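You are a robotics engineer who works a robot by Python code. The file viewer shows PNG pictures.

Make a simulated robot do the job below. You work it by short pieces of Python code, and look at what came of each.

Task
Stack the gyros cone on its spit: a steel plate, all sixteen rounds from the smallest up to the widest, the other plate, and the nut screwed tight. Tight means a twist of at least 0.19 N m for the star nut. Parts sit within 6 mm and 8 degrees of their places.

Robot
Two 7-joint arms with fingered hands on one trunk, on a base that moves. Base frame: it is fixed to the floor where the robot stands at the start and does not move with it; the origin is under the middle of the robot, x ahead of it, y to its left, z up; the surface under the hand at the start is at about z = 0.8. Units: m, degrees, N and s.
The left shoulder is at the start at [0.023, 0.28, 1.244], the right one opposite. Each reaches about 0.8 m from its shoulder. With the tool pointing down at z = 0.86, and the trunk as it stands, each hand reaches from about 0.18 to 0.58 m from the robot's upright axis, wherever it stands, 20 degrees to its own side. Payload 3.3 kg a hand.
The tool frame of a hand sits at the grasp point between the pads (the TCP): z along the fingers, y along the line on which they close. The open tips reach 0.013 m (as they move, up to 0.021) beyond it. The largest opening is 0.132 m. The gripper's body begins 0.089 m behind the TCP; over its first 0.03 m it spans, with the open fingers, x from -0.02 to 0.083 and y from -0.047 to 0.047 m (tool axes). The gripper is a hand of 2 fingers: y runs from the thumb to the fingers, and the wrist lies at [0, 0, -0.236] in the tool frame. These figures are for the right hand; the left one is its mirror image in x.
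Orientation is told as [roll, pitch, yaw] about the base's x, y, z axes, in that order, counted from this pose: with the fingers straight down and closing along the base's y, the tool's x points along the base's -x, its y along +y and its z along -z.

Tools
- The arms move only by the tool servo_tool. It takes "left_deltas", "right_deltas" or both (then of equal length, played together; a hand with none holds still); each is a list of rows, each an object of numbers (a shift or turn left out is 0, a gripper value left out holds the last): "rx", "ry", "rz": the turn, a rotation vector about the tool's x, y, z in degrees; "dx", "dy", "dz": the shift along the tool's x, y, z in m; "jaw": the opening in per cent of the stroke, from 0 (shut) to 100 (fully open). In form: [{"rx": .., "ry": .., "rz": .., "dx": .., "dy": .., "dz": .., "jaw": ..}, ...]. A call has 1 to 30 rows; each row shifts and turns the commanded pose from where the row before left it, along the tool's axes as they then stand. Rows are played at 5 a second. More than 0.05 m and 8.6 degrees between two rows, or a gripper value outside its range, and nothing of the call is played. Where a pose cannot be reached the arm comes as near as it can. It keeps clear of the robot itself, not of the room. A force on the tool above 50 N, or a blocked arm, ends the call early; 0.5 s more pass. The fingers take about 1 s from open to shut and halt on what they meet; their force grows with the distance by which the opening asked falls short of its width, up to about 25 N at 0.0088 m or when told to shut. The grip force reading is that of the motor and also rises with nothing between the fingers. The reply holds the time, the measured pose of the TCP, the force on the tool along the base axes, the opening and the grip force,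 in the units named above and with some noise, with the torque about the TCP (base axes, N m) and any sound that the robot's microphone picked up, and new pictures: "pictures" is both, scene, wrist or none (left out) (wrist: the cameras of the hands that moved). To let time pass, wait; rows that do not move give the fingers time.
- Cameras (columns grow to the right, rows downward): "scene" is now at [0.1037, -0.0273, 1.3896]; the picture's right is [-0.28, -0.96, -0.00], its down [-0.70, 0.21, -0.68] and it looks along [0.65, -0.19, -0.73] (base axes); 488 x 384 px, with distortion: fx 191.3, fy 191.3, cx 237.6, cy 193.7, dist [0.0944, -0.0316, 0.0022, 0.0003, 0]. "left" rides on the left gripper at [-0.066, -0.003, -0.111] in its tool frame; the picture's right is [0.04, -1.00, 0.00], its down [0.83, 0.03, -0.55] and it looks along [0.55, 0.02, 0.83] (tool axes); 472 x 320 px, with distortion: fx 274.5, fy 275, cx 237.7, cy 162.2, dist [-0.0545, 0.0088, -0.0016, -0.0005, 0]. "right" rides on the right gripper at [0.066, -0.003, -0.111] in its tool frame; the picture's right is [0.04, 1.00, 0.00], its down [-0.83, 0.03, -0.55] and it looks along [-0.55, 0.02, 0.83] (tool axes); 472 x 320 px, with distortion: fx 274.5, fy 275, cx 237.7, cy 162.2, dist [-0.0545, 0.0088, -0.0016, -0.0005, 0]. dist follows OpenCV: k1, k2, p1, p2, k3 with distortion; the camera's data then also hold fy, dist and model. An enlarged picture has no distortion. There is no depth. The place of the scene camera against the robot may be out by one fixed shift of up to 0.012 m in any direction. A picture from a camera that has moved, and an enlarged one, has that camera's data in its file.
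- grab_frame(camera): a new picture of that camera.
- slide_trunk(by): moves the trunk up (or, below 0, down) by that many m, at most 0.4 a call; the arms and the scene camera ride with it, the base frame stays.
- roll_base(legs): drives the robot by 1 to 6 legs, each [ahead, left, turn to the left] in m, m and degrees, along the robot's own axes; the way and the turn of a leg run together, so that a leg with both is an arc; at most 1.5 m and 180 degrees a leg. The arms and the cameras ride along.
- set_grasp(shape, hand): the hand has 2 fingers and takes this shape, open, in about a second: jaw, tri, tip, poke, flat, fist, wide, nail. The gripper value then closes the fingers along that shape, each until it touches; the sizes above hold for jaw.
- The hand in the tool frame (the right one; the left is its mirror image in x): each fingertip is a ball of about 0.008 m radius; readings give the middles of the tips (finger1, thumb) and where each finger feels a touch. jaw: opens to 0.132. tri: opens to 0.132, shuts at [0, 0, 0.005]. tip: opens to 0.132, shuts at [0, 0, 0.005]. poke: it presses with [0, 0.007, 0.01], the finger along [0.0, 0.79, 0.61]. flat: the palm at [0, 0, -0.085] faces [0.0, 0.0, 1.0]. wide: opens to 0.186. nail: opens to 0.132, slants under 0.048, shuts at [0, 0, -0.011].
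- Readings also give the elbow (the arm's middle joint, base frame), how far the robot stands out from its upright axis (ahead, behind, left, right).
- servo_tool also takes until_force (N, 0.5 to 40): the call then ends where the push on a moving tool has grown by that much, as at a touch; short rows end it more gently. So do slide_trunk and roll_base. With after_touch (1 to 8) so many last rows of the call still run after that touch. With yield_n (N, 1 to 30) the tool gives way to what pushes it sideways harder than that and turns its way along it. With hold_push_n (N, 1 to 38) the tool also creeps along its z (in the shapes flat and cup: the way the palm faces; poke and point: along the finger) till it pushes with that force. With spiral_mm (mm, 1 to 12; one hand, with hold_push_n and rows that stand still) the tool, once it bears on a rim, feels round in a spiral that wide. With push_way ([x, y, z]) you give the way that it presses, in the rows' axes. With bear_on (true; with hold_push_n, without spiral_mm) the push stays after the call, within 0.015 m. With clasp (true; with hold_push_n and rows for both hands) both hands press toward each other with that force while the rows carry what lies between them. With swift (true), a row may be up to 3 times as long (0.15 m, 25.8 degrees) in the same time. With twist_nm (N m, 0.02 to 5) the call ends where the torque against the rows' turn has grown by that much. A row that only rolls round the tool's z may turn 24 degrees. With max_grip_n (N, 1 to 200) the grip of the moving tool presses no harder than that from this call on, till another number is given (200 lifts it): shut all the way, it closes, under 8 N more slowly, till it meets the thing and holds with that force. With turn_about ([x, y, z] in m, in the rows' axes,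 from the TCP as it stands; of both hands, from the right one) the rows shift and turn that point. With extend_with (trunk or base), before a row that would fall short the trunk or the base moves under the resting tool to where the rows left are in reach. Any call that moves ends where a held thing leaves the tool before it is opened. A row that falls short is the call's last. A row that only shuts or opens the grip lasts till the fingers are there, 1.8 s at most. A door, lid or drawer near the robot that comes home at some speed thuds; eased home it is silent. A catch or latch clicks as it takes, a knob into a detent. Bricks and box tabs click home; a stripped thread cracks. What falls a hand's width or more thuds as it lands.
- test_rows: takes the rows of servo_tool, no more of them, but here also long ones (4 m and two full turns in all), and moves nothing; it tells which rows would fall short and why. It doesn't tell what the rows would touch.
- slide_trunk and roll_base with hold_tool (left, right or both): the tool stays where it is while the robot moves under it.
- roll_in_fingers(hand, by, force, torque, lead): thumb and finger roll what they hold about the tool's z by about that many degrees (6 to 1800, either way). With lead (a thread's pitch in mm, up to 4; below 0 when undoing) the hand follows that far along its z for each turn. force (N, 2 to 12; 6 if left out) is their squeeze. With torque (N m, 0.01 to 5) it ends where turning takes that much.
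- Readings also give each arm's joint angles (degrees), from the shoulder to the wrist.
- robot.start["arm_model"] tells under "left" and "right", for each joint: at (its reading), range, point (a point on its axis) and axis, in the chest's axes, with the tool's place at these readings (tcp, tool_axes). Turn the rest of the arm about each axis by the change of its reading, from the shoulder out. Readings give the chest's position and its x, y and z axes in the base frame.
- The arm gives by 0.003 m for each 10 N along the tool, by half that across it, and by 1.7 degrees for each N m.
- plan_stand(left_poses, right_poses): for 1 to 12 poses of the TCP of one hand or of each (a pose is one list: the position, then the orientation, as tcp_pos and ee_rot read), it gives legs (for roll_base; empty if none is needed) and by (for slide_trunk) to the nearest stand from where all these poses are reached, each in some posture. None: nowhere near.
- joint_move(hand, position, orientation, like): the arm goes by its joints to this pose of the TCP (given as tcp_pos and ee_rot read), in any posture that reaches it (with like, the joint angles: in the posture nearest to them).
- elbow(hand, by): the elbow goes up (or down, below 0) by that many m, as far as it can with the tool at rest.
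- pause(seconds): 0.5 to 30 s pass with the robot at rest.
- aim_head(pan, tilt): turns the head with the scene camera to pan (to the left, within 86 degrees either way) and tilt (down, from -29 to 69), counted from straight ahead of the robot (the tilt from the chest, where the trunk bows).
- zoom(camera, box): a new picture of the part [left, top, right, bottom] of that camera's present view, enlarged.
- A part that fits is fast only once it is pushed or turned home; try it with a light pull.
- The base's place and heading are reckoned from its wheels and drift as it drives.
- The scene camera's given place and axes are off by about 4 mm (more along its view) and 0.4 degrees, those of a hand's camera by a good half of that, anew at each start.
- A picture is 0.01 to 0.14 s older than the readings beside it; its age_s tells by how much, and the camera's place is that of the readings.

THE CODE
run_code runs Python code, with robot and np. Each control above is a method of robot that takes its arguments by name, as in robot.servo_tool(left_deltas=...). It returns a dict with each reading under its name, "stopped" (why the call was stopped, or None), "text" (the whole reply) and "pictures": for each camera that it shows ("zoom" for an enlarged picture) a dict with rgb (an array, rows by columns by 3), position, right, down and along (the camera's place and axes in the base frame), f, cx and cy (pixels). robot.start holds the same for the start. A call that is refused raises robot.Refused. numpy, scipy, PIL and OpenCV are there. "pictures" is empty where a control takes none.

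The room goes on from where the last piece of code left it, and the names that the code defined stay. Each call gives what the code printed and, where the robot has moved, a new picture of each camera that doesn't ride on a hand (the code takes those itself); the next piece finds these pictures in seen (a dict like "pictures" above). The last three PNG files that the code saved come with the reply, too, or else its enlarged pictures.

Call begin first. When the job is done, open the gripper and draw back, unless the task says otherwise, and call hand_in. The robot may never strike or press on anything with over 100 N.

Request:
begin()

```text
The code runs in /workdir/runs/start0.
time: 0.0
left_tcp_pos: [0.284, -0.0168, 1.2171]
left_ee_rot: [0.1, 0.2, 0.0]
left_ft_force: [0.5, 0.2, -0.7]
left_ft_torque: [0.04, -0.01, 0.0]
left_gripper_width: 0.1321
left_grip_force: 0.0
left_shape: jaw
left_fingertips: [[0.0002, 0.0737, 0.0051], [0.0001, -0.0739, 0.0049]]
left_joint angles: [149.9, -16.1, -101.3, 71.4, -83.3, 62.5, -94.7]
left_elbow: [0.1665, 0.1727, 1.4732]
right_tcp_pos: [0.2941, -0.2858, 1.1781]
right_ee_rot: [0.0, 0.1, 0.0]
right_ft_force: [0.5, -0.1, 0.1]
right_ft_torque: [0.04, 0.01, -0.02]
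right_gripper_width: 0.1322
right_grip_force: 0.0
right_shape: jaw
right_fingertips: [[-0.0009, 0.0746, 0.005], [-0.0005, -0.0737, 0.0047]]
right_joint angles: [154.2, 38.3, -116.3, 118.5, -83.6, 49.2, 71.3]
right_elbow: [0.1413, -0.4408, 1.4575]
trunk travel left (down, up): [-0.525, 0.236]
robot x, y, heading: [0.0019, -0.0032, -0.1]
stands out: [0.375, 0.28, 0.342, 0.513]
chest position: [0.0053, -0.0018, 1.243]
chest axes: [[0.9999, 0.0, -0.0173], [0.0, 1.0, 0.0017], [0.0173, -0.0017, 0.9998]]
head pan, tilt: [-16.3, 46.8]
at 0 s; pictures: scene
```

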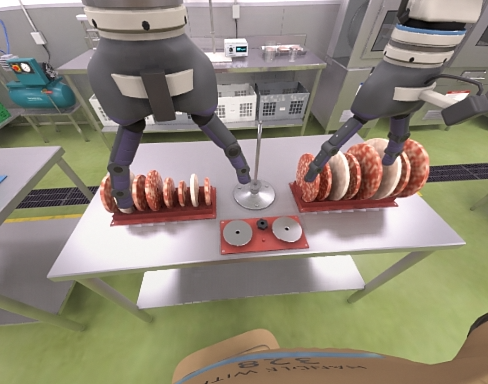

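```python
import numpy as np, cv2
from PIL import Image
print(robot.start.keys())
print(robot.start['arm_model'])
r=robot.zoom(camera='scene', box=[90,120,240,240])
Image.fromarray(r['pictures']['zoom']['rgb']).save('a.png')
print({k:(v if k!='rgb' else v.shape) for k,v in r['pictures']['zoom'].items()})
r=robot.zoom(camera='scene', box=[280,120,440,240])
Image.fromarray(r['pictures']['zoom']['rgb']).save('b.png')
r=robot.zoom(camera='scene', box=[190,110,340,260])
Image.fromarray(r['pictures']['zoom']['rgb']).save('c.png')
```

```text
dict_keys(['stopped', 'text', 'time', 'left_tcp_pos', 'left_ee_rot', 'left_ft_force', 'left_ft_torque', 'left_gripper_width', 'left_grip_force', 'left_shape', 'left_fingertips', 'left_joint angles', 'left_elbow', 'right_tcp_pos', 'right_ee_rot', 'right_ft_force', 'right_ft_torque', 'right_gripper_width', 'right_grip_force', 'right_shape', 'right_fingertips', 'right_joint angles', 'right_elbow', 'trunk travel left (down, up)', 'robot x, y, heading', 'stands out', 'chest position', 'chest axes', 'head pan, tilt', 'pictures', 'arm_model'])
{'left': {'at': [149.9, -16.1, -101.33, 71.35, -83.3, 62.49, -94.74], 'range': [[-66.0, 170.0], [-23.0, 147.0], [-147.0, 147.0], [2.0, 144.0], [-84.0, 84.0], [-115.0, 115.0], [-172.0, 172.0]], 'point': [[0.0167, 0.2163, 0.0005], [0.0167, 0.2823, 0.0004], [0.0586, 0.2582, 0.0732], [0.1573, 0.1753, 0.2336], [0.2067, -0.0179, 0.2494], [0.2699, -0.0128, 0.2179], [0.2709, -0.0129, 0.1629]], 'axis': [[0.0, -1.0, 0.0017], [-0.8665, 0.0009, 0.4992], [-0.4796, 0.2759, -0.833], [0.8768, 0.188, -0.4426], [-0.4434, -0.04, -0.8954], [-0.0825, 0.9966, -0.0037], [-0.019, 0.0021, 0.9998]], 'slides': [False, False, False, False, False, False, False], 'tcp': [0.2744, -0.0133, -0.0184], 'tool_axes': [[-0.9998, 0.0, -0.019],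 [0.0, 1.0, -0.0021], [0.019, -0.0021, -0.9998]]}, 'right': {'at': [154.21, 38.32, -116.32, 118.48, -83.62, 49.24, 71.27], 'range': [[-66.0, 170.0], [-23.0, 147.0], [-147.0, 147.0], [2.0, 144.0], [-84.0, 84.0], [-115.0, 115.0], [-172.0, 172.0]], 'point': [[0.0166, -0.212, 0.0013], [0.0166, -0.2781, 0.0014], [0.0463, -0.3322, 0.0633], [0.1336, -0.4384, 0.2164], [0.2301, -0.2634, 0.2249], [0.2817, -0.2807, 0.1797], [0.2828, -0.2809, 0.1247]], 'axis': [[0.0, -1.0, 0.0017], [0.9015, -0.0008, -0.4327], [0.3395, -0.6188, 0.7084], [-0.6891, 0.349, 0.6351], [0.6037, -0.2083, 0.7695], [0.3219, 0.9468, 0.0038], [0.0189, -0.0024, -0.9998]], 'slides': [False, False, False, False, False, False, False], 'tcp': [0.2862, -0.2813, -0.0566], 'tool_axes': [[-0.9998, 0.0009, -0.0189], [0.0009, 1.0, -0.0024], [0.0189, -0.0024, -0.9998]]}}
{'position': array([ 0.1037, -0.0273,  1.3896]), 'right': array([-2.804e-01, -9.599e-01, -9.000e-04]), 'down': array([-0.7018,  0.2056, -0.6821]), 'along': array([ 0.6549, -0.1906, -0.7313]), 'f': 620.0, 'cx': 469.6, 'cy': 236.2, 'age_s': 0.075, 'rgb': (385, 488, 3)}
at 0 s; pictures: a.png, b.png, c.png
```

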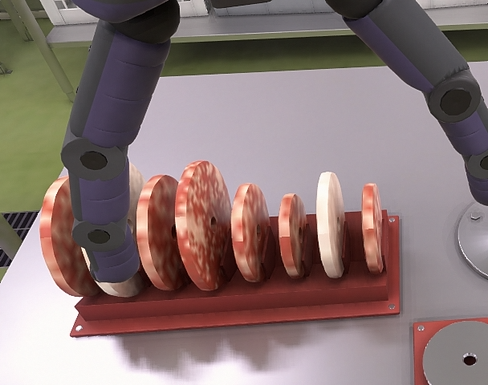

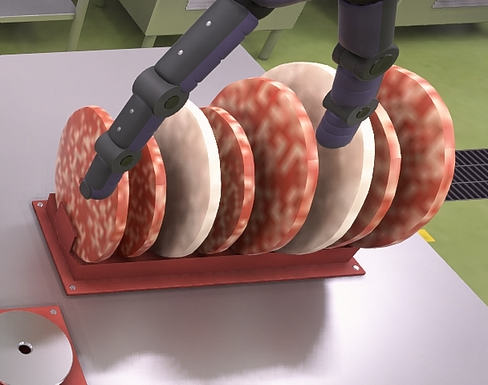

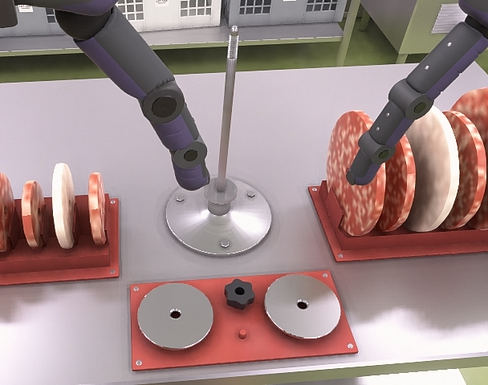

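```python
from scipy.spatial.transform import Rotation as Rot
np.set_printoptions(precision=4, suppress=True, linewidth=150)
R0=np.diag([-1.,1.,-1.])
def rpy2R(rpy): return Rot.from_euler('xyz',rpy,degrees=True).as_matrix()@R0
def R2rpy(R): return Rot.from_matrix(R@R0.T).as_euler('xyz',degrees=True)
def Kof(p):
    return np.array([[p['f'],0,p['cx']],[0,p.get('fy',p['f']),p['cy']],[0,0,1.]])
def Rof(p): return np.stack([p['right'],p['down'],p['along']],1)
def ray(p,uv):
    uv=np.array(uv,float).reshape(-1,1,2)
    d=np.array(p.get('dist',[0]*5),float)
    n=cv2.undistortPointsIter(uv,Kof(p),d,None,None,(3,50,1e-9)).reshape(-1,2)
    v=np.c_[n,np.ones(len(n))]@Rof(p).T
    return v/np.linalg.norm(v,axis=1)[:,None]
def onz(p,uv,z):
    v=ray(p,uv); o=np.array(p['position'])
    return o+v*((z-o[2])/v[:,2])[:,None]
def proj(p,X):
    X=np.array(X,float).reshape(-1,3)
    c=(X-np.array(p['position']))@Rof(p)
    uv,_=cv2.projectPoints(c,np.zeros(3),np.zeros(3),Kof(p),np.array(p.get('dist',[0]*5),float))
    return uv.reshape(-1,2)
def save(p,name,s=1):
    im=p['rgb'] if isinstance(p,dict) else p
    if s!=1: im=cv2.resize(im,None,fx=s,fy=s,interpolation=cv2.INTER_CUBIC)
    Image.fromarray(im).save(name)
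def grab(c): return robot.grab_frame(camera=c)['pictures'][c]
def zoom(c,box): return robot.zoom(camera=c,box=[int(b) for b in box])['pictures']['zoom']
s=grab('scene'); print({k:v for k,v in s.items() if k!='rgb'})
print(onz(s,[(52,277),(465,243),(222,252),(308,249),(254,196),(112,222),(216,217),(300,212),(398,206),(237,232),(287,229),(262,225)],0.8))
l=grab('left'); r=grab('right')
save(s,'a.png',2); save(l,'b.png',2); save(r,'c.png',2)
```

```text
{'position': array([ 0.1037, -0.0273,  1.3896]), 'right': array([-0.2804, -0.9599, -0.0009]), 'down': array([-0.7018,  0.2056, -0.6821]), 'along': array([ 0.6549, -0.1906, -0.7313]), 'f': 191.3, 'cx': 237.6, 'cy': 193.7, 'fy': 191.3, 'dist': array([ 0.0944, -0.0316,  0.0022,  0.0003,  0.    ]), 'model': 'radial', 'age_s': 0.075}
[[ 0.4691  0.4222  0.8   ]
 [ 0.2202 -0.8226  0.8   ]
 [ 0.3969 -0.0595  0.8   ]
 [ 0.3302 -0.3326  0.8   ]
 [ 0.5999 -0.2428  0.8   ]
 [ 0.626   0.2918  0.8   ]
 [ 0.5392 -0.069   0.8   ]
 [ 0.4727 -0.3835  0.8   ]
 [ 0.4001 -0.7488  0.8   ]
 [ 0.4545 -0.127   0.8   ]
 [ 0.4172 -0.3018  0.8   ]
 [ 0.4572 -0.2226  0.8   ]]
at 0 s; pictures: a.png, b.png, c.png
```

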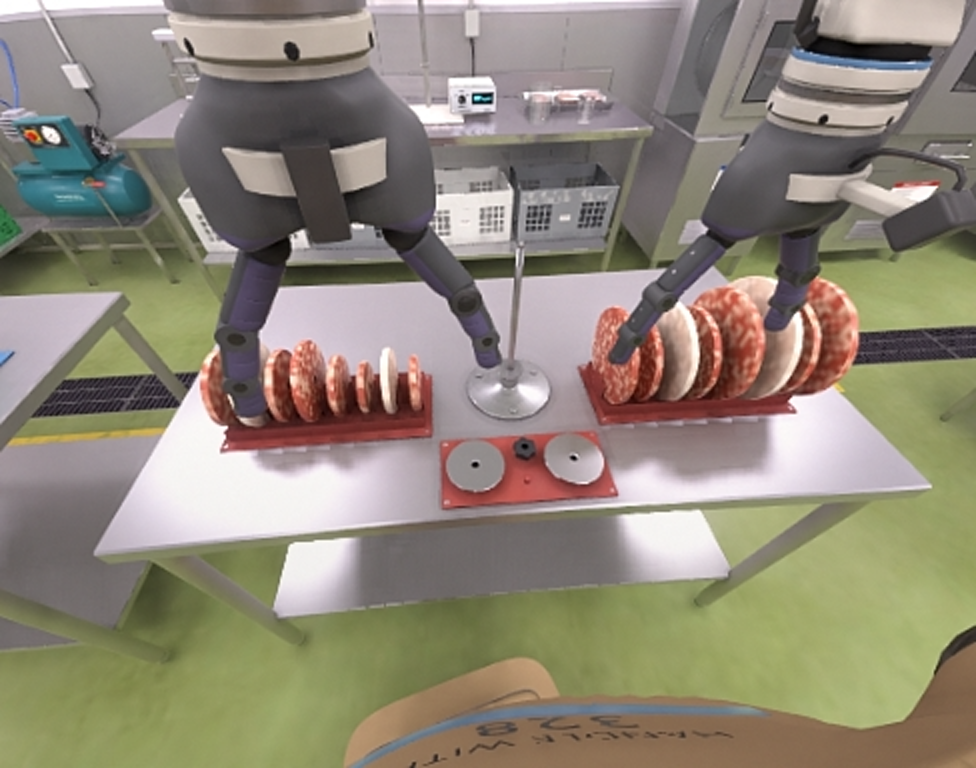

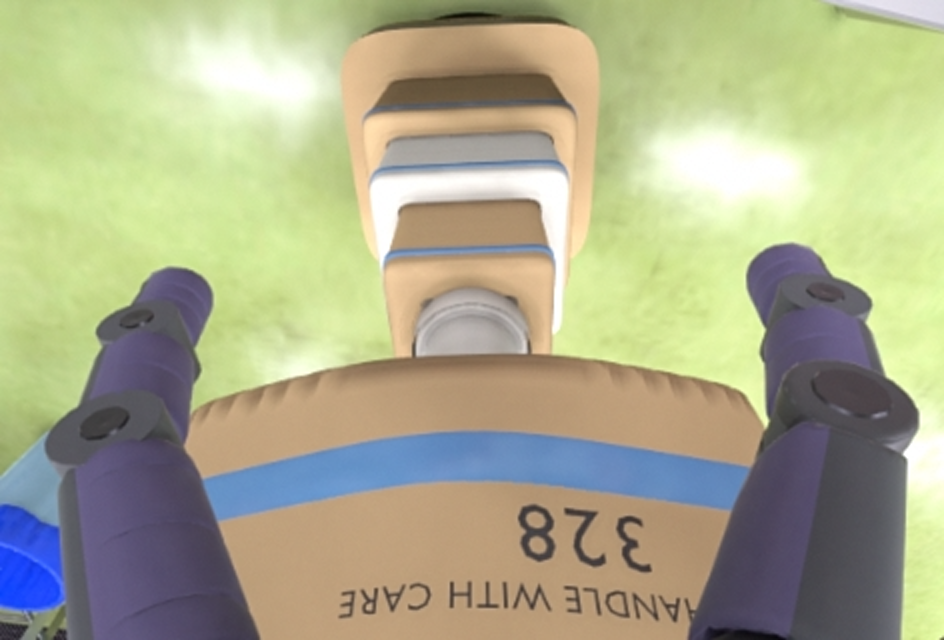

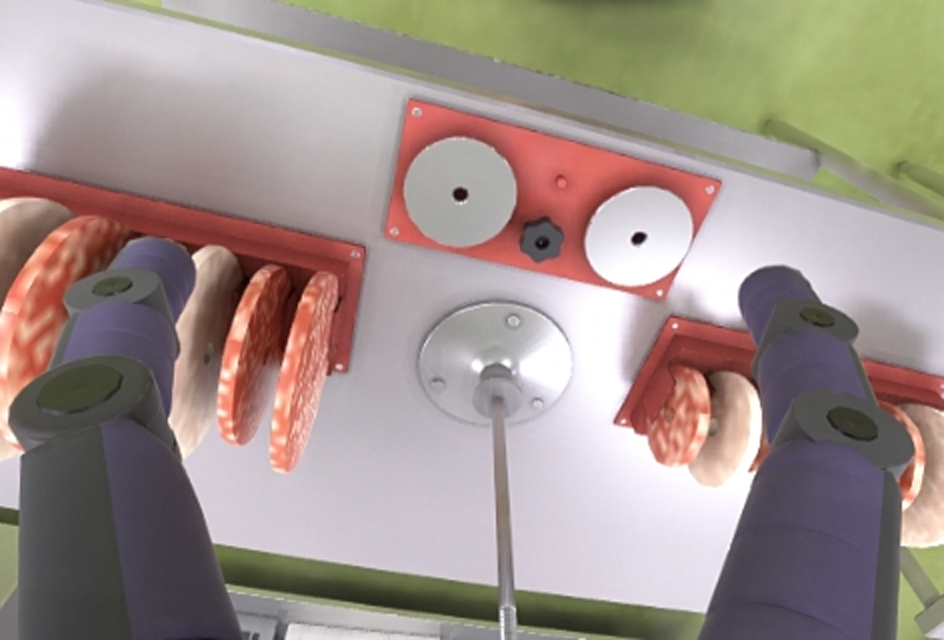

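```python
def tri(obs):
    A=np.zeros((3,3));b=np.zeros(3)
    for p,uv in obs:
        v=ray(p,uv)[0];M=np.eye(3)-np.outer(v,v);A+=M;b+=M@np.array(p['position'])
    X=np.linalg.solve(A,b)
    res=[float(np.linalg.norm(np.cross(X-np.array(p['position']),ray(p,uv)[0]))) for p,uv in obs]
    return X,np.round(res,4)
h=lambda u,v:((u-0.5)/2,(v-0.5)/2)
print('plateL',tri([(s,h(475,465)),(r,h(638,239))]))
print('plateR',tri([(s,h(573,458)),(r,h(460,194))]))
print('nut',tri([(s,h(525,447)),(r,h(541,242))]))
print('tray',tri([(s,h(443,507)),(r,h(721,181))]),tri([(s,h(618,496)),(r,h(409,99))]))
print('collar',tri([(s,h(511,369)),(r,h(497,399))]))
print('base front',onz(l,[h(345,50),h(470,20),h(595,40)],0.25))
AM=robot.start['arm_model']
def fk(hand,q,full=False):
    m=AM[hand];T=np.eye(4);pts=[];axs=[]
    for i in range(7):
        a=np.array(m['axis'][i]);a=a/np.linalg.norm(a);p=np.array(m['point'][i])
        pts.append(T[:3,:3]@p+T[:3,3]);axs.append(T[:3,:3]@a)
        Ri=Rot.from_rotvec(a*np.radians(q[i]-m['at'][i])).as_matrix()
        Ti=np.eye(4);Ti[:3,:3]=Ri;Ti[:3,3]=p-Ri@p
        T=T@Ti
    P=T[:3,:3]@np.array(m['tcp'])+T[:3,3];R=T[:3,:3]@np.array(m['tool_axes']).T
    return (P,R,np.array(pts),np.array(axs)) if full else (P,R)
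for hd in ['left','right']:
    P,R,pts,axs=fk(hd,[0,0,0,0,0,0,0],True);print(P,'\n',R,'\n',np.c_[pts,axs])
```

```text
plateL (array([ 0.4427, -0.1255,  0.814 ]), array([0.0021, 0.0021]))
plateR (array([ 0.4081, -0.2947,  0.8124]), array([0.0039, 0.0039]))
nut (array([ 0.4463, -0.2186,  0.8236]), array([0.0029, 0.0029]))
tray (array([ 0.3869, -0.0568,  0.8059]), array([0.0034, 0.0034])) (array([ 0.3309, -0.3402,  0.7968]), array([0.0039, 0.0039]))
collar (array([ 0.6147, -0.2507,  0.8502]), array([0.0016, 0.0016]))
base front [[ 0.2316  0.2187  0.25  ]
 [ 0.2696 -0.0074  0.25  ]
 [ 0.2302 -0.2281  0.25  ]]
[ 0.0188  0.2809 -0.796 ] 
 [[-0.0001  1.      0.0027]
 [ 1.      0.0002 -0.0018]
 [-0.0018  0.0027 -1.    ]] 
 [[ 0.0167  0.2163  0.0005  0.     -1.      0.0017]
 [ 0.0167  0.2823  0.0004  1.      0.0001  0.0027]
 [ 0.017   0.2822 -0.087  -0.0027  0.0017  1.    ]
 [ 0.0458  0.2818 -0.2908  0.     -1.      0.0017]
 [ 0.018   0.2815 -0.4889  1.      0.      0.0027]
 [ 0.0182  0.2814 -0.5597  0.     -1.      0.0018]
 [ 0.0184  0.2813 -0.6147 -0.0027  0.0018  1.    ]]
[ 0.0186 -0.2794 -0.7949] 
 [[ 0.      1.      0.0026]
 [ 1.      0.     -0.0016]
 [-0.0015  0.0026 -1.    ]] 
 [[ 0.0166 -0.212   0.0013  0.     -1.      0.0017]
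 [ 0.0166 -0.2781  0.0014 -1.     -0.0001 -0.0026]
 [ 0.0168 -0.2783 -0.086   0.0026 -0.0016 -1.    ]
 [ 0.0456 -0.2786 -0.2897  0.0001 -1.      0.0016]
 [ 0.0178 -0.2789 -0.4878 -1.     -0.0001 -0.0026]
 [ 0.018  -0.2791 -0.5585  0.     -1.      0.0015]
 [ 0.0181 -0.2791 -0.6136  0.0026 -0.0016 -1.    ]]
at 0 s; pictures: none, as the robot has not moved
```

```python
print('legs',onz(s,[h(300,642),h(700,603)],0.0))
e=onz(r,[h(60,5),h(500,104),h(930,213)],0.8);print(e, np.degrees(np.arctan2(*(e[2]-e[0])[:2])))
st=robot.roll_base(legs=[[0.03,-0.131,-11.2]])
print(st['text'])
```

```text
legs [[ 0.5026  0.4037  0.    ]
 [ 0.2588 -0.8095  0.    ]]
[[ 0.2619 -0.6194  0.8   ]
 [ 0.3277 -0.2641  0.8   ]
 [ 0.4055  0.1626  0.8   ]] 10.403272381630826
time: 1.7
left_tcp_pos: [0.2916, -0.2009, 1.2187]
left_ee_rot: [0.3, 0.0, -11.1]
left_ft_force: [-0.4, -0.5, 0.6]
left_ft_torque: [0.02, -0.02, 0.01]
left_gripper_width: 0.1321
left_grip_force: 0.2
left_shape: jaw
left_fingertips: [[0.0002, 0.0737, 0.0051], [0.0001, -0.0739, 0.0049]]
left_joint angles: [150.1, -16.4, -101.7, 71.0, -83.3, 62.8, -95.0]
left_elbow: [0.2116, 0.008, 1.4728]
right_tcp_pos: [0.2505, -0.4649, 1.1789]
right_ee_rot: [0.2, 0.2, -11.1]
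right_ft_force: [-0.4, 0.0, 0.4]
right_ft_torque: [-0.03, 0.01, -0.01]
right_gripper_width: 0.1322
right_grip_force: 0.0
right_shape: jaw
right_fingertips: [[-0.0009, 0.0746, 0.005], [-0.0005, -0.0737, 0.0047]]
right_joint angles: [154.2, 38.5, -116.4, 118.5, -83.7, 49.3, 71.2]
right_elbow: [0.0729, -0.585, 1.4532]
trunk travel left (down, up): [-0.525, 0.236]
robot x, y, heading: [0.016, -0.128, -11.1]
stands out: [0.375, 0.305, 0.341, 0.516]
chest position: [0.0214, -0.132, 1.2449]
chest axes: [[0.9813, -0.1918, -0.0173], [0.1919, 0.9814, 0.003], [0.0165, -0.0062, 0.9998]]
head pan, tilt: [-16.3, 46.8]
at 2 s; pictures: scene
```

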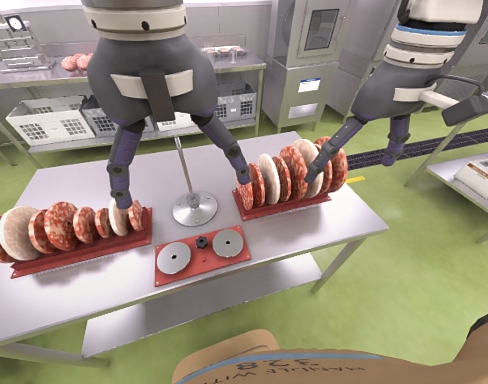

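```python
from scipy.optimize import least_squares
WO=np.array([0.016,-0.128,0]);WR=Rot.from_euler('z',-11.1,degrees=True).as_matrix()
def b2w(P): return (np.array(P)-WO)@WR
def w2b(P): return np.array(P)@WR.T+WO
def camW(p):
    q=dict(p);q['position']=b2w(p['position'])
    for k in('right','down','along'): q[k]=WR.T@np.array(p[k])
    U,_,Vt=np.linalg.svd(Rof(q));M=U@Vt
    q['right'],q['down'],q['along']=M.T
    return q
def grab(c): return camW(robot.grab_frame(camera=c)['pictures'][c])
def zoom(c,box): return camW(robot.zoom(camera=c,box=[int(b) for b in box])['pictures']['zoom'])
ST=st
def upd(s):
    global ST
    if 'left_tcp_pos' in s: ST=s
    return s
def pose(hd,s=None):
    s=s or ST
    return b2w(s[hd+'_tcp_pos']),WR.T@rpy2R(s[hd+'_ee_rot'])
def chest(s=None):
    s=s or ST
    M=WR.T@np.array(s['chest axes']).T;U,_,Vt=np.linalg.svd(M)
    return b2w(s['chest position']),U@Vt
def show(hd=None,s=None):
    s=s or ST
    for k in([hd] if hd else['left','right']):
        P,R=pose(k,s)
        print(k,'P',P,'z',R[:,2].round(3),'y',R[:,1].round(3),'F',(WR.T@np.array(s[k+'_ft_force'])).round(1),'T',(WR.T@np.array(s[k+'_ft_torque'])).round(2),'w',s[k+'_gripper_width'],'g',s[k+'_grip_force'],'q',np.round(s[k+'_joint angles']).astype(int).tolist())
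    if s.get('stopped'): print('STOPPED',s['stopped'])
def Rzy(z,y):
    z=np.array(z,float);z/=np.linalg.norm(z);y=np.array(y,float);y-=z*(y@z);y/=np.linalg.norm(y)
    return np.stack([np.cross(y,z),y,z],1)
LIM=np.array(AM['left']['range'])
_A={hd:(np.array(AM[hd]['axis'])/np.linalg.norm(AM[hd]['axis'],axis=1)[:,None],np.array(AM[hd]['point']),np.array(AM[hd]['at']),np.array(AM[hd]['tcp']),np.array(AM[hd]['tool_axes']).T) for hd in('left','right')}
def fk(hd,q):
    A,Pt,at,tcp,ax=_A[hd];R=np.eye(3);t=np.zeros(3);pts=np.zeros((7,3));axs=np.zeros((7,3))
    Rs=Rot.from_rotvec(A*np.radians(np.array(q)-at)[:,None]).as_matrix()
    for i in range(7):
        pts[i]=R@Pt[i]+t;axs[i]=R@A[i];R=R@Rs[i];t=pts[i]-R@Pt[i]
    return R@tcp+t,R@ax,pts,axs
def ik1(hd,P,R,q0,it=60,center=0.0):
    q=np.array(q0,float);mid=LIM.mean(1);hw=(LIM[:,1]-LIM[:,0])/2
    for k in range(it):
        p,r,pts,axs=fk(hd,q)
        e=np.r_[P-p,0.3*Rot.from_matrix(R@r.T).as_rotvec()]
        if np.linalg.norm(e)<2e-4 and (center==0 or k>it-10): break
        J=np.r_[np.cross(axs,p-pts).T,0.3*axs.T]
        free=np.ones(7,bool)
        for _ in range(3):
            Jf=J*free;Ji=Jf.T@np.linalg.inv(Jf@Jf.T+1e-4*np.eye(6));dq=Ji@e
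            if center and k<it-10: dq+=free*((np.eye(7)-Ji@Jf)@(-center*((q-mid)/hw)**5))
            dq=np.degrees(dq);bad=((q<=LIM[:,0]+1e-6)&(dq<0))|((q>=LIM[:,1]-1e-6)&(dq>0))
            if not bad.any(): break
            free&=~bad
        m=np.abs(dq).max()
        if m>20:dq*=20/m
        q=np.clip(q+dq,LIM[:,0],LIM[:,1])
    return q,np.linalg.norm(e)
def margin(q): return np.minimum(q-LIM[:,0],LIM[:,1]-q).min()
rng=np.random.default_rng(0)
def iks(hd,P,R,n=12,ch=None):
    c,M=ch or chest();Pc=M.T@(P-c);Rc=M.T@R;out=[]
    for i in range(n):
        q,e=ik1(hd,Pc,Rc,rng.uniform(LIM[:,0]*.8,LIM[:,1]*.8),center=0.3)
        if e<1e-3 and not any(np.abs(q-o).max()<15 for o in out): out.append(q)
    return sorted(out,key=lambda q:-margin(q))
def elb(hd,q,ch=None):
    c,M=ch or chest();return fk(hd,q)[2]@M.T+c
show();print(chest())
for hd in('left','right'):
    c,M=chest();p,r,_,_=fk(hd,ST[hd+'_joint angles']);print(M@p+c,(M@r)[:,2])
sp=b2w([0.6147,-0.2507,0.85]);print('spit',sp)
d2r=np.radians
def rep(name,hd,P,R,ch=None):
    o=iks(hd,np.array(P),R,ch=ch)
    print(name,[(q.round().astype(int).tolist(),elb(hd,q,ch)[3].round(2).tolist()) for q in o[:2]])
for az in(0,30,60,90):
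  for z in(0.88,1.25):
    for sy in(1,-1):
      zd=np.array([np.cos(d2r(az)),np.sin(d2r(az)),0])
      rep(f'R place az{az} z{z} y{sy}','right',np.r_[sp[:2],z]-0.06*zd,Rzy(zd,[0,0,sy]))
```

```text
left P [ 0.2845 -0.0185  1.2187] z [ 0.     0.005 -1.   ] y [0.    1.    0.005] F [-0.3 -0.6  0.6] T [ 0.02 -0.02  0.01] w 0.1321 g 0.2 q [150, -16, -102, 71, -83, 63, -95]
right P [ 0.295  -0.2855  1.1789] z [-0.003  0.003 -1.   ] y [0.    1.    0.003] F [-0.4 -0.1  0.4] T [-0.03  0.   -0.01] w 0.1322 g 0.0 q [154, 38, -116, 118, -84, 49, 71]
(array([ 0.0061, -0.0029,  1.2449]), array([[ 0.9998, -0.0006,  0.0173],
       [ 0.0007,  1.    , -0.0029],
       [-0.0173,  0.003 ,  0.9998]]))
[ 0.2806 -0.0162  1.2219] [ 0.0027  0.0028 -1.    ]
[ 0.2909 -0.2846  1.1822] [-0.0009  0.0021 -1.    ]
spit [ 0.6111 -0.0051  0.85  ]
R place az0 z0.88 y1 [([42, -21, -134, 18, 46, -59, 93], [0.18, -0.16, 1.03])]
R place az0 z0.88 y-1 [([42, -20, -135, 19, 46, -59, -86], [0.18, -0.16, 1.03])]
R place az0 z1.25 y1 [([89, 4, -84, 100, -14, -96, 98], [0.32, -0.27, 1.24])]
R place az0 z1.25 y-1 [([90, 4, -88, 101, -2, -96, -90], [0.32, -0.28, 1.24]), ([88, 3, -80, 100, -24, -96, -76], [0.32, -0.27, 1.23])]
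R place az30 z0.88 y1 [([26, 9, -61, 59, 25, 10, 34], [0.16, -0.3, 0.99]), ([17, 0, -29, 62, -2, 14, 7], [0.13, -0.26, 0.97])]
R place az30 z0.88 y-1 [([38, 10, -92, 54, 45, -1, -123], [0.2, -0.3, 1.01]), ([17, -21, 22, 55, -42, 2, 144], [0.12, -0.19, 0.99])]
R place az30 z1.25 y1 [([54, 17, -40, 113, -18, -53, 57], [0.26, -0.35, 1.09]), ([67, 27, -58, 113, -12, -52, 71], [0.28, -0.39, 1.15])]
R place az30 z1.25 y-1 [([71, 29, -63, 113, -10, -51, -105], [0.28, -0.4, 1.17]), ([87, 32, -83, 113, -4, -51, -92], [0.28, -0.41, 1.23])]
R place az60 z0.88 y1 []
R place az60 z0.88 y-1 []
R place az60 z1.25 y1 [([78, 37, -66, 88, -18, 10, 79], [0.27, -0.44, 1.2]), ([67, 30, -41, 86, -37, 5, 67], [0.27, -0.41, 1.16])]
R place az60 z1.25 y-1 [([72, 35, -54, 87, -27, 8, -106], [0.27, -0.43, 1.18]), ([83, 39, -75, 88, -11, 11, -96], [0.27, -0.44, 1.22])]
R place az90 z0.88 y1 []
R place az90 z0.88 y-1 []
R place az90 z1.25 y1 []
R place az90 z1.25 y-1 []
at 2 s; pictures: none, as the robot has not moved
```

```python
def Rzc(hd,z,c):
    z=np.array(z,float);z/=np.linalg.norm(z);c=np.array(c,float);c=c-z*(c@z);c/=np.linalg.norm(c)
    x=c if hd=='right' else -c
    return np.stack([x,np.cross(z,x),z],1)
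for el in (30,45,60,75):
  zd=[np.cos(d2r(el)),0,-np.sin(d2r(el))]
  for cs in(1,-1):
    for P in([0.45,-0.35,1.1],[0.54,-0.2,0.92],[0.54,-0.5,0.95],[0.52,-0.35,1.15]):
      rep(f'el{el} c{cs} {P}','right',P,Rzc('right',zd,[0,0,cs]))
```

```text
el30 c1 [0.45, -0.35, 1.1] [([-29, 120, 23, 143, -34, -48, -123], [0.12, -0.53, 1.37]), ([19, 14, -1, 143, 43, -104, 58], [0.14, -0.35, 0.99])]
el30 c1 [0.54, -0.2, 0.92] [([13, 9, -32, 105, 32, -55, 91], [0.11, -0.31, 0.97]), ([89, 27, -127, 105, -19, -67, -130], [0.29, -0.39, 1.22])]
el30 c1 [0.54, -0.5, 0.95] [([20, 18, 41, 89, -60, -45, 115], [0.13, -0.39, 1.0]), ([41, -3, 76, 88, -64, -70, 77], [0.22, -0.3, 1.03])]
el30 c1 [0.52, -0.35, 1.15] [([110, 65, -93, 125, -64, -36, -128], [0.16, -0.53, 1.29]), ([-32, 128, 32, 126, -37, -32, -122], [0.15, -0.5, 1.39])]
el30 c-1 [0.45, -0.35, 1.1] [([-28, 121, 20, 143, -32, -48, 56], [0.12, -0.52, 1.37]), ([19, 18, -5, 143, 48, -104, -122], [0.14, -0.37, 0.99])]
el30 c-1 [0.54, -0.2, 0.92] [([48, 37, -83, 105, 22, -66, -26], [0.21, -0.43, 1.08]), ([67, 37, -104, 106, 6, -68, 6], [0.25, -0.43, 1.14])]
el30 c-1 [0.54, -0.5, 0.95] [([11, 63, -16, 94, -22, -21, -20], [0.08, -0.54, 1.11]), ([49, 76, -75, 95, -4, -18, -3], [0.1, -0.56, 1.19])]
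el30 c-1 [0.52, -0.35, 1.15] [([107, 65, -89, 125, -66, -36, 52], [0.17, -0.53, 1.29]), ([-33, 126, 35, 126, -39, -33, 58], [0.15, -0.51, 1.39])]
el45 c1 [0.45, -0.35, 1.1] [([-28, 127, 32, 134, -49, -21, -112], [0.13, -0.51, 1.4]), ([122, 65, -104, 134, -74, -22, -114], [0.15, -0.53, 1.32])]
el45 c1 [0.54, -0.2, 0.92] [([23, 9, -29, 103, 18, -78, 103], [0.15, -0.31, 0.99]), ([83, 30, -101, 100, -53, -50, -123], [0.29, -0.4, 1.2])]
el45 c1 [0.54, -0.5, 0.95] [([42, 1, 61, 87, -47, -85, 76], [0.22, -0.31, 1.04]), ([47, -3, 48, 88, 42, -85, 0], [0.25, -0.28, 1.06])]
el45 c1 [0.52, -0.35, 1.15] [([-33, 133, 40, 114, -49, -8, -119], [0.16, -0.48, 1.41]), ([125, 56, -104, 112, -71, -14, -125], [0.18, -0.51, 1.34])]
el45 c-1 [0.45, -0.35, 1.1] [([-28, 127, 33, 134, -49, -21, 68], [0.13, -0.51, 1.4]), ([122, 65, -104, 134, -74, -22, 66], [0.15, -0.53, 1.32])]
el45 c-1 [0.54, -0.2, 0.92] [([45, 27, -46, 99, -57, -69, 14], [0.22, -0.39, 1.06]), ([64, 32, -74, 99, -59, -59, 40], [0.26, -0.41, 1.14])]
el45 c-1 [0.54, -0.5, 0.95] [([56, 71, -62, 89, -39, -18, 3], [0.13, -0.55, 1.19]), ([37, 64, -31, 87, -49, -24, -7], [0.13, -0.54, 1.15])]
el45 c-1 [0.52, -0.35, 1.15] [([-34, 133, 42, 114, -50, -9, 60], [0.16, -0.48, 1.41]), ([124, 56, -103, 112, -71, -15, 54], [0.18, -0.51, 1.34])]
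el60 c1 [0.45, -0.35, 1.1] [([-30, 133, 37, 120, -54, 2, -115], [0.15, -0.48, 1.42]), ([130, 56, -112, 119, -75, -2, -118], [0.17, -0.51, 1.35])]
el60 c1 [0.54, -0.2, 0.92] [([92, 24, -105, 87, -61, -25, -120], [0.3, -0.37, 1.24]), ([31, 1, -21, 93, 17, -93, 94], [0.19, -0.28, 1.01])]
el60 c1 [0.54, -0.5, 0.95] [([45, 11, 24, 76, 41, -95, 22], [0.24, -0.35, 1.06]), ([43, 9, 33, 80, 9, -95, 47], [0.23, -0.34, 1.05])]
el60 c1 [0.52, -0.35, 1.15] [([132, 44, -115, 94, -72, 7, -131], [0.2, -0.46, 1.39]), ([-36, 142, 42, 97, -55, 14, -124], [0.18, -0.44, 1.43])]
el60 c-1 [0.45, -0.35, 1.1] [([-31, 133, 38, 120, -55, 2, 65], [0.15, -0.48, 1.41]), ([130, 56, -111, 118, -76, -2, 61], [0.17, -0.51, 1.35])]
el60 c-1 [0.54, -0.2, 0.92] [([31, 0, -17, 94, 5, -93, -78], [0.19, -0.27, 1.01]), ([31, -1, -12, 93, -11, -93, -66], [0.19, -0.27, 1.01])]
el60 c-1 [0.54, -0.5, 0.95] [([79, 60, -76, 71, -61, -11, 5], [0.19, -0.52, 1.22]), ([46, 11, 46, 75, -47, -95, -90], [0.24, -0.36, 1.06])]
el60 c-1 [0.52, -0.35, 1.15] [([131, 44, -113, 93, -74, 6, 48], [0.2, -0.46, 1.38]), ([-37, 141, 45, 96, -58, 14, 55], [0.19, -0.45, 1.42])]
el75 c1 [0.45, -0.35, 1.1] [([-36, 143, 39, 102, -59, 24, -122], [0.19, -0.44, 1.43]), ([135, -21, 124, 102, 63, 22, -77], [0.23, -0.2, 1.43])]
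el75 c1 [0.54, -0.2, 0.92] [([97, 14, -113, 66, -64, 2, -126], [0.31, -0.32, 1.27]), ([42, -5, -7, 77, -7, -104, 106], [0.23, -0.25, 1.05])]
el75 c1 [0.54, -0.5, 0.95] [([63, 16, 9, 43, 63, -95, 9], [0.28, -0.37, 1.14]), ([54, 18, 30, 58, -31, -101, 87], [0.26, -0.38, 1.1])]
el75 c1 [0.52, -0.35, 1.15] [([132, -11, 125, 69, 71, 34, -56], [0.25, -0.25, 1.42]), ([134, 26, -132, 68, -73, 33, -142], [0.23, -0.39, 1.41])]
el75 c-1 [0.45, -0.35, 1.1] [([133, 44, -120, 99, -76, 17, 52], [0.2, -0.47, 1.39]), ([-37, 142, 41, 102, -61, 23, 57], [0.19, -0.45, 1.42])]
el75 c-1 [0.54, -0.2, 0.92] [([94, 15, -106, 64, -68, -2, 51], [0.31, -0.33, 1.25]), ([43, -7, 1, 75, -29, -104, -59], [0.24, -0.24, 1.05])]
el75 c-1 [0.54, -0.5, 0.95] [([100, 15, 120, 41, 66, 17, 119], [0.3, -0.38, 1.27]), ([53, 17, 27, 60, -17, -101, -104], [0.25, -0.38, 1.1])]
el75 c-1 [0.52, -0.35, 1.15] [([131, 27, -127, 66, -77, 30, 35], [0.24, -0.39, 1.41])]
at 2 s; pictures: none, as the robot has not moved
```

```python
def mkrows(P0,Ra,P1,Rb,step=0.03,astep=7.0,n=None,jaw=None):
    rv=Rot.from_matrix(Ra.T@Rb).as_rotvec()
    if n is None: n=int(max(1,np.ceil(np.linalg.norm(P1-P0)/step),np.ceil(np.degrees(np.linalg.norm(rv))/astep)))
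    rows=[];Rc=Ra;dR=Rot.from_rotvec(rv/n).as_matrix();a=np.degrees(rv/n)
    for i in range(n):
        d=Rc.T@(P1-P0)/n
        row=dict(dx=float(d[0]),dy=float(d[1]),dz=float(d[2]),rx=float(a[0]),ry=float(a[1]),rz=float(a[2]))
        if jaw is not None: row['jaw']=float(jaw)
        rows.append(row);Rc=Rc@dR
    return rows
def servo(hd,rows,**kw):
    return upd(robot.servo_tool(**{hd+'_deltas':rows},**kw))
def test(hd,P,R=None):
    P0,Ra=pose(hd);R=Ra if R is None else R
    return robot.test_rows(**{hd+'_deltas':mkrows(P0,Ra,np.array(P,float),R,step=0.045,astep=8)})['text']
def go(hd,P,R=None,step=0.03,astep=7.0,jaw=None,**kw):
    P0,Ra=pose(hd);R=Ra if R is None else R;P=np.array(P,float)
    rows=mkrows(P0,Ra,P,R,step,astep,jaw=jaw)
    for i in range(0,len(rows),30):
        s=servo(hd,rows[i:i+30],**kw)
        if s['stopped']: print('stopped:',s['stopped']);break
    P1,R1=pose(hd);e=np.linalg.norm(P1-P);a=np.degrees(Rot.from_matrix(R1.T@R).magnitude())
    if (e>0.004 or a>2) and not s['stopped']: print('OFF',hd,round(e,4),round(a,1))
    return s
def jm(hd,P,R,like=None):
    kw={} if like is None else dict(like=[float(v) for v in like])
    return upd(robot.joint_move(hand=hd,position=w2b(P).tolist(),orientation=R2rpy(WR@R).tolist(),**kw))
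def zdir(el,az=0): return np.array([np.cos(d2r(el))*np.cos(d2r(az)),np.cos(d2r(el))*np.sin(d2r(az)),-np.sin(d2r(el))])
Rr=Rzc('right',zdir(75),[-1,0,0]);Rl=Rzc('left',zdir(75),[-1,0,0])
rep('r','right',[0.42,-0.4,1.15],Rr);rep('l','left',[0.42,0.4,1.15],Rl)
print(test('right',[0.42,-0.4,1.15],Rr))
```

```text
r [([-23, 139, 31, 102, -63, 31, 49], [0.14, -0.46, 1.45]), ([145, 49, -126, 98, -82, 24, 43], [0.16, -0.49, 1.4])]
l [([142, -15, 118, 101, 65, 31, 95], [0.21, 0.23, 1.46]), ([-23, 139, 31, 102, -63, 31, 48], [0.14, 0.46, 1.45])]
every row is in reach
right fingertips at the last pose, as now bent (base frame): [[0.366, -0.527, 1.147], [0.337, -0.672, 1.147]]
at 2 s; pictures: scene
```

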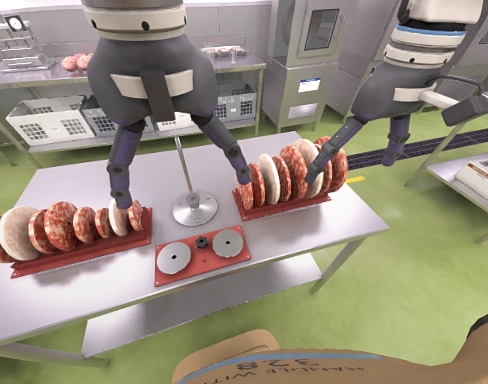

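```python
go('right',[0.42,-0.4,1.15],Rr);show('right')
jm('left',[0.42,0.4,1.15],Rl,like=ST['right_joint angles']);show()
upd(robot.aim_head(pan=0,tilt=42))
s=grab('scene');l=grab('left');r=grab('right')
save(s,'a.png',2); save(l,'b.png',2); save(r,'c.png',2)
```

```text
right P [ 0.419  -0.4     1.1515] z [ 0.259 -0.003 -0.966] y [-0.003  1.    -0.003] F [0.1 0.1 0.7] T [-0.02  0.01  0.02] w 0.1322 g 0.1 q [153, 46, -137, 101, -75, 28, 46]
left P [0.42   0.4007 1.149 ] z [ 0.259 -0.    -0.966] y [-0. -1. -0.] F [0.3 0.3 0.5] T [ 0.02  0.01 -0.02] w 0.1321 g 0.0 q [150, 48, -133, 100, -77, 26, 45]
right P [ 0.4195 -0.3968  1.151 ] z [ 0.259 -0.003 -0.966] y [-0.003  1.    -0.003] F [-0.6 -0.  -0.5] T [ 0.01 -0.04  0.  ] w 0.1322 g 0.1 q [153, 46, -137, 101, -75, 28, 46]
at 9 s; pictures: scene, a.png, b.png, c.png
```

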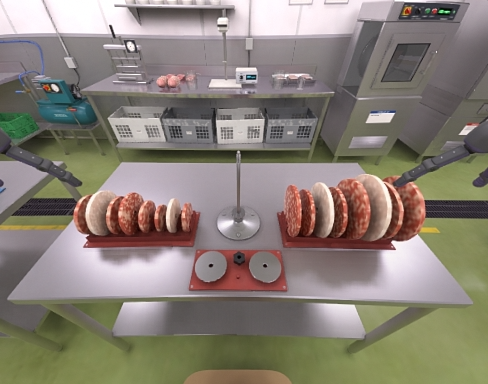

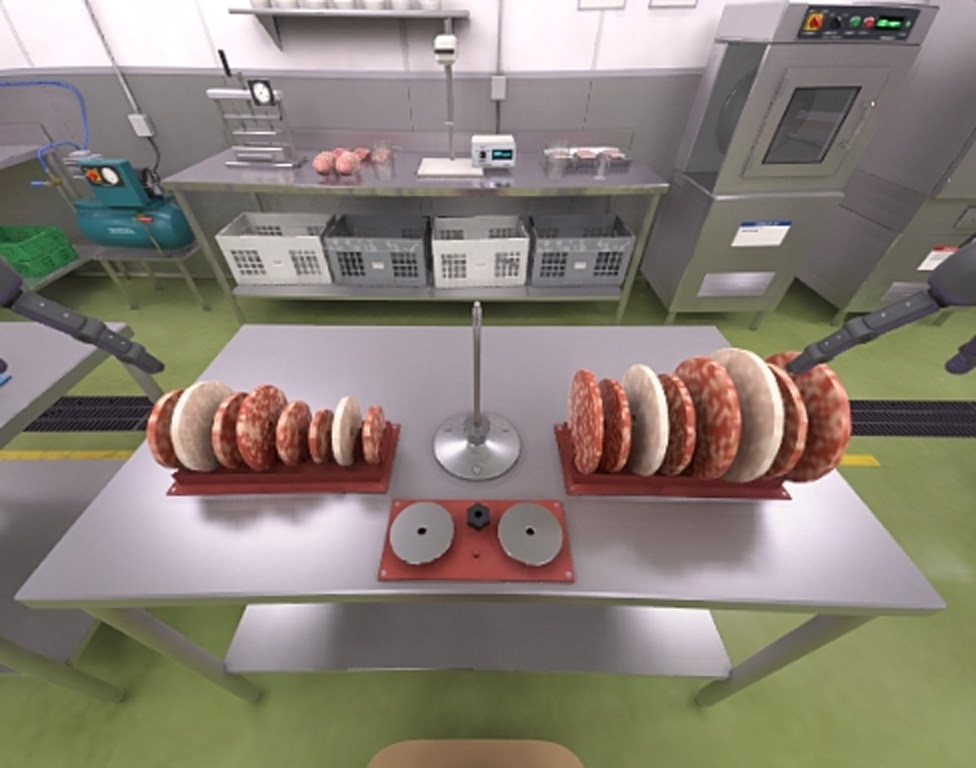

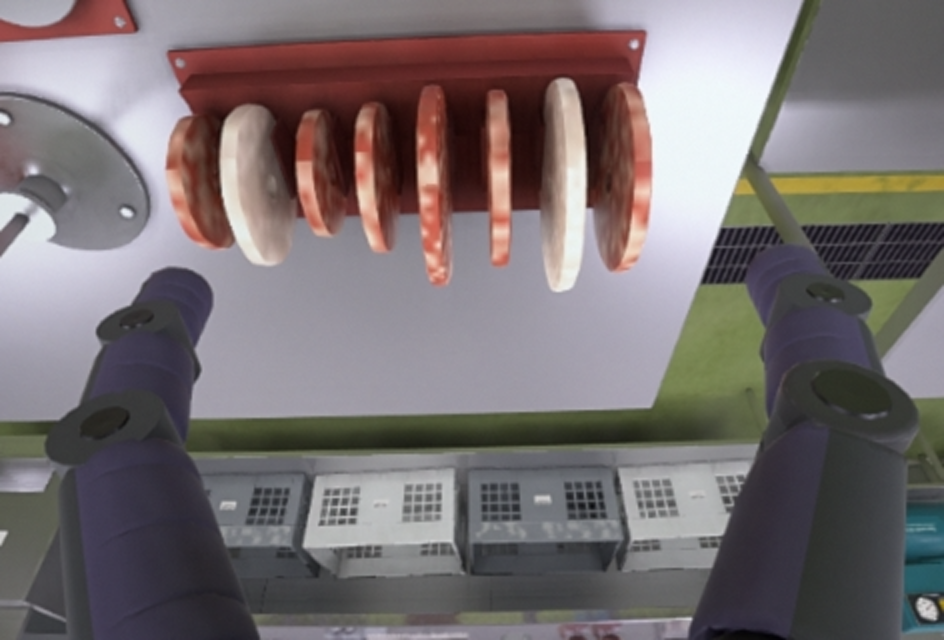

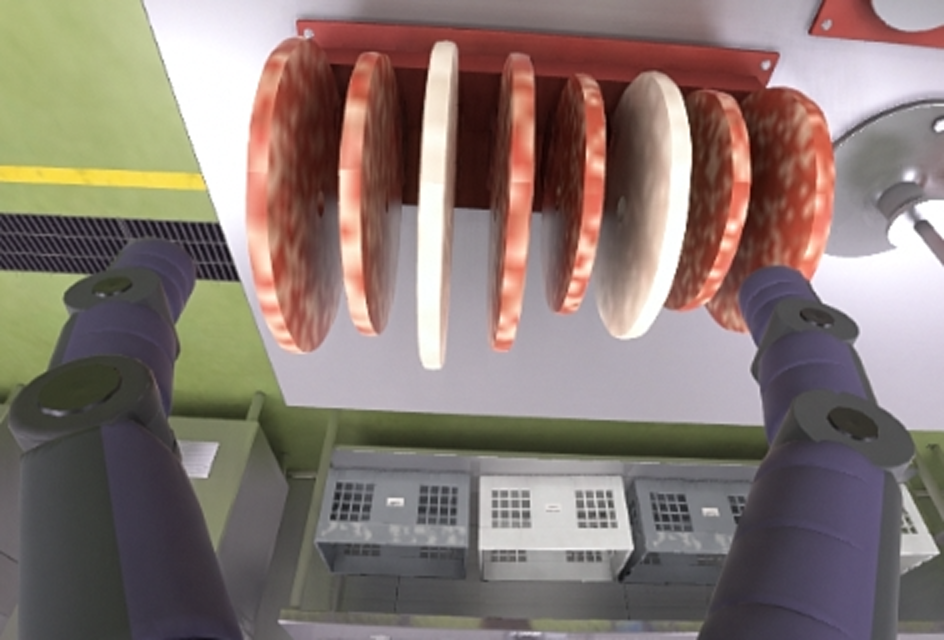

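```python
import time
def hires(c,box,nx=2,ny=1,f=None):
    l_,t_,r_,b_=box;W=(r_-l_)/nx;H=(b_-t_)/ny;tl=[]
    for j in range(ny):
        for i in range(nx):
            mx=(488,384) if c=='scene' else (472,320)
            tl.append(zoom(c,[max(0,l_+i*W-3),max(0,t_+j*H-3),min(mx[0],l_+(i+1)*W+3),min(mx[1],t_+(j+1)*H+3)]))
    f=f or min(t['f'] for t in tl)
    ex=np.array([[-t['cx']/t['f'],-t['cy']/t['f'],(t['rgb'].shape[1]-1-t['cx'])/t['f'],(t['rgb'].shape[0]-1-t['cy'])/t['f']] for t in tl])
    x0,y0=ex[:,:2].min(0);x1,y1=ex[:,2:].max(0);w=int((x1-x0)*f);h_=int((y1-y0)*f)
    out=np.zeros((h_,w,3),np.uint8);cx=-x0*f;cy=-y0*f
    for t in tl:
        k=f/t['f'];M=np.array([[k,0,cx-k*t['cx']],[0,k,cy-k*t['cy']]])
        im=cv2.warpAffine(t['rgb'],M,(w,h_),flags=cv2.INTER_CUBIC,borderMode=cv2.BORDER_REPLICATE);m=cv2.warpAffine(np.ones(t['rgb'].shape[:2],np.uint8),M,(w,h_),flags=cv2.INTER_NEAREST)
        out[m>0]=im[m>0]
    p={k:tl[0][k] for k in('position','right','down','along')};p.update(f=f,cx=cx,cy=cy,rgb=out);return p
t0=time.time()
L1=hires('left',[75,10,335,155],3,2);R1=hires('right',[115,0,425,195],3,2);S1=hires('scene',[65,175,210,255],2,1)
print(time.time()-t0,L1['f'],L1['rgb'].shape,R1['f'],S1['f'])
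save(L1,'a.png');save(R1,'b.png');save(S1,'c.png')
```

```text
13.346216201782227 1065.0 (603, 1156, 3) 819.9 865.8
at 9 s; pictures: a.png, b.png, c.png
```

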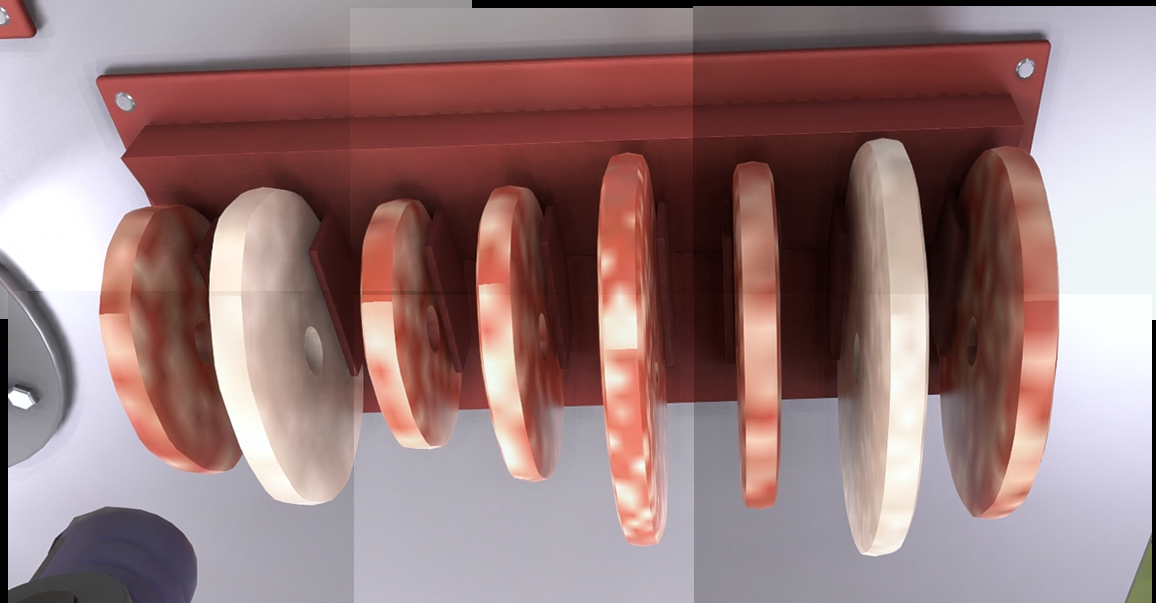

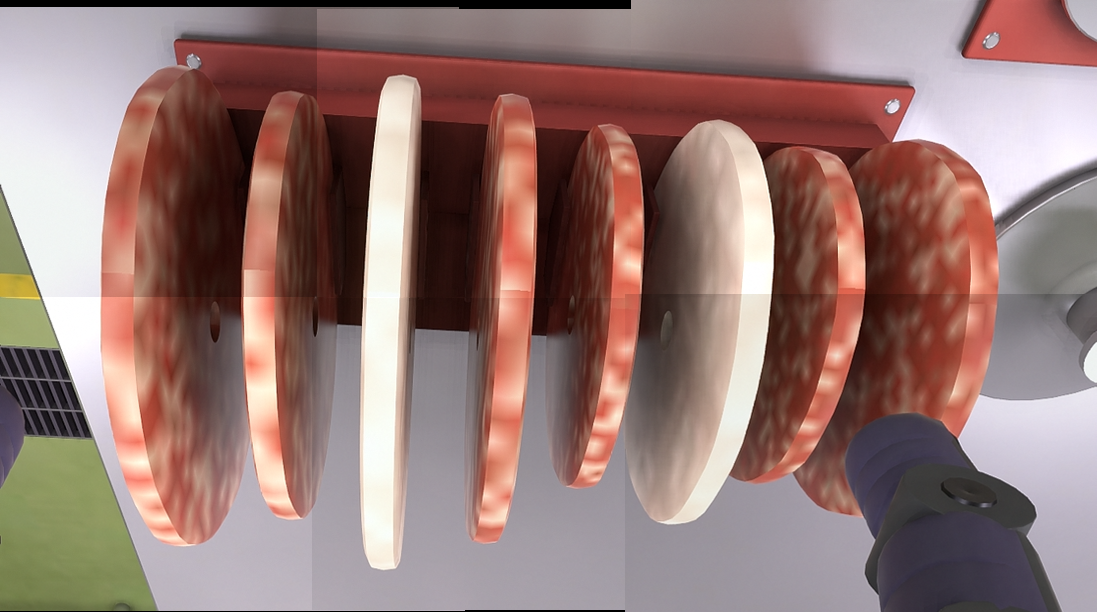

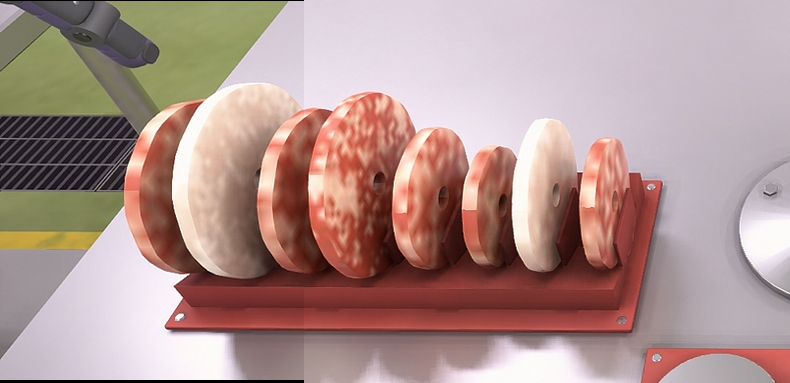

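```python
S2=hires('scene',[272,168,432,255],2,1);S3=hires('scene',[205,145,275,245],1,2);S4=hires('scene',[183,243,295,295],2,1)
save(S2,'a.png');save(S3,'b.png');save(S4,'c.png');print(S2['f'],S3['f'],S4['f'])
```

```text
801.5 1232.9 1317.4
at 9 s; pictures: a.png, b.png, c.png
```

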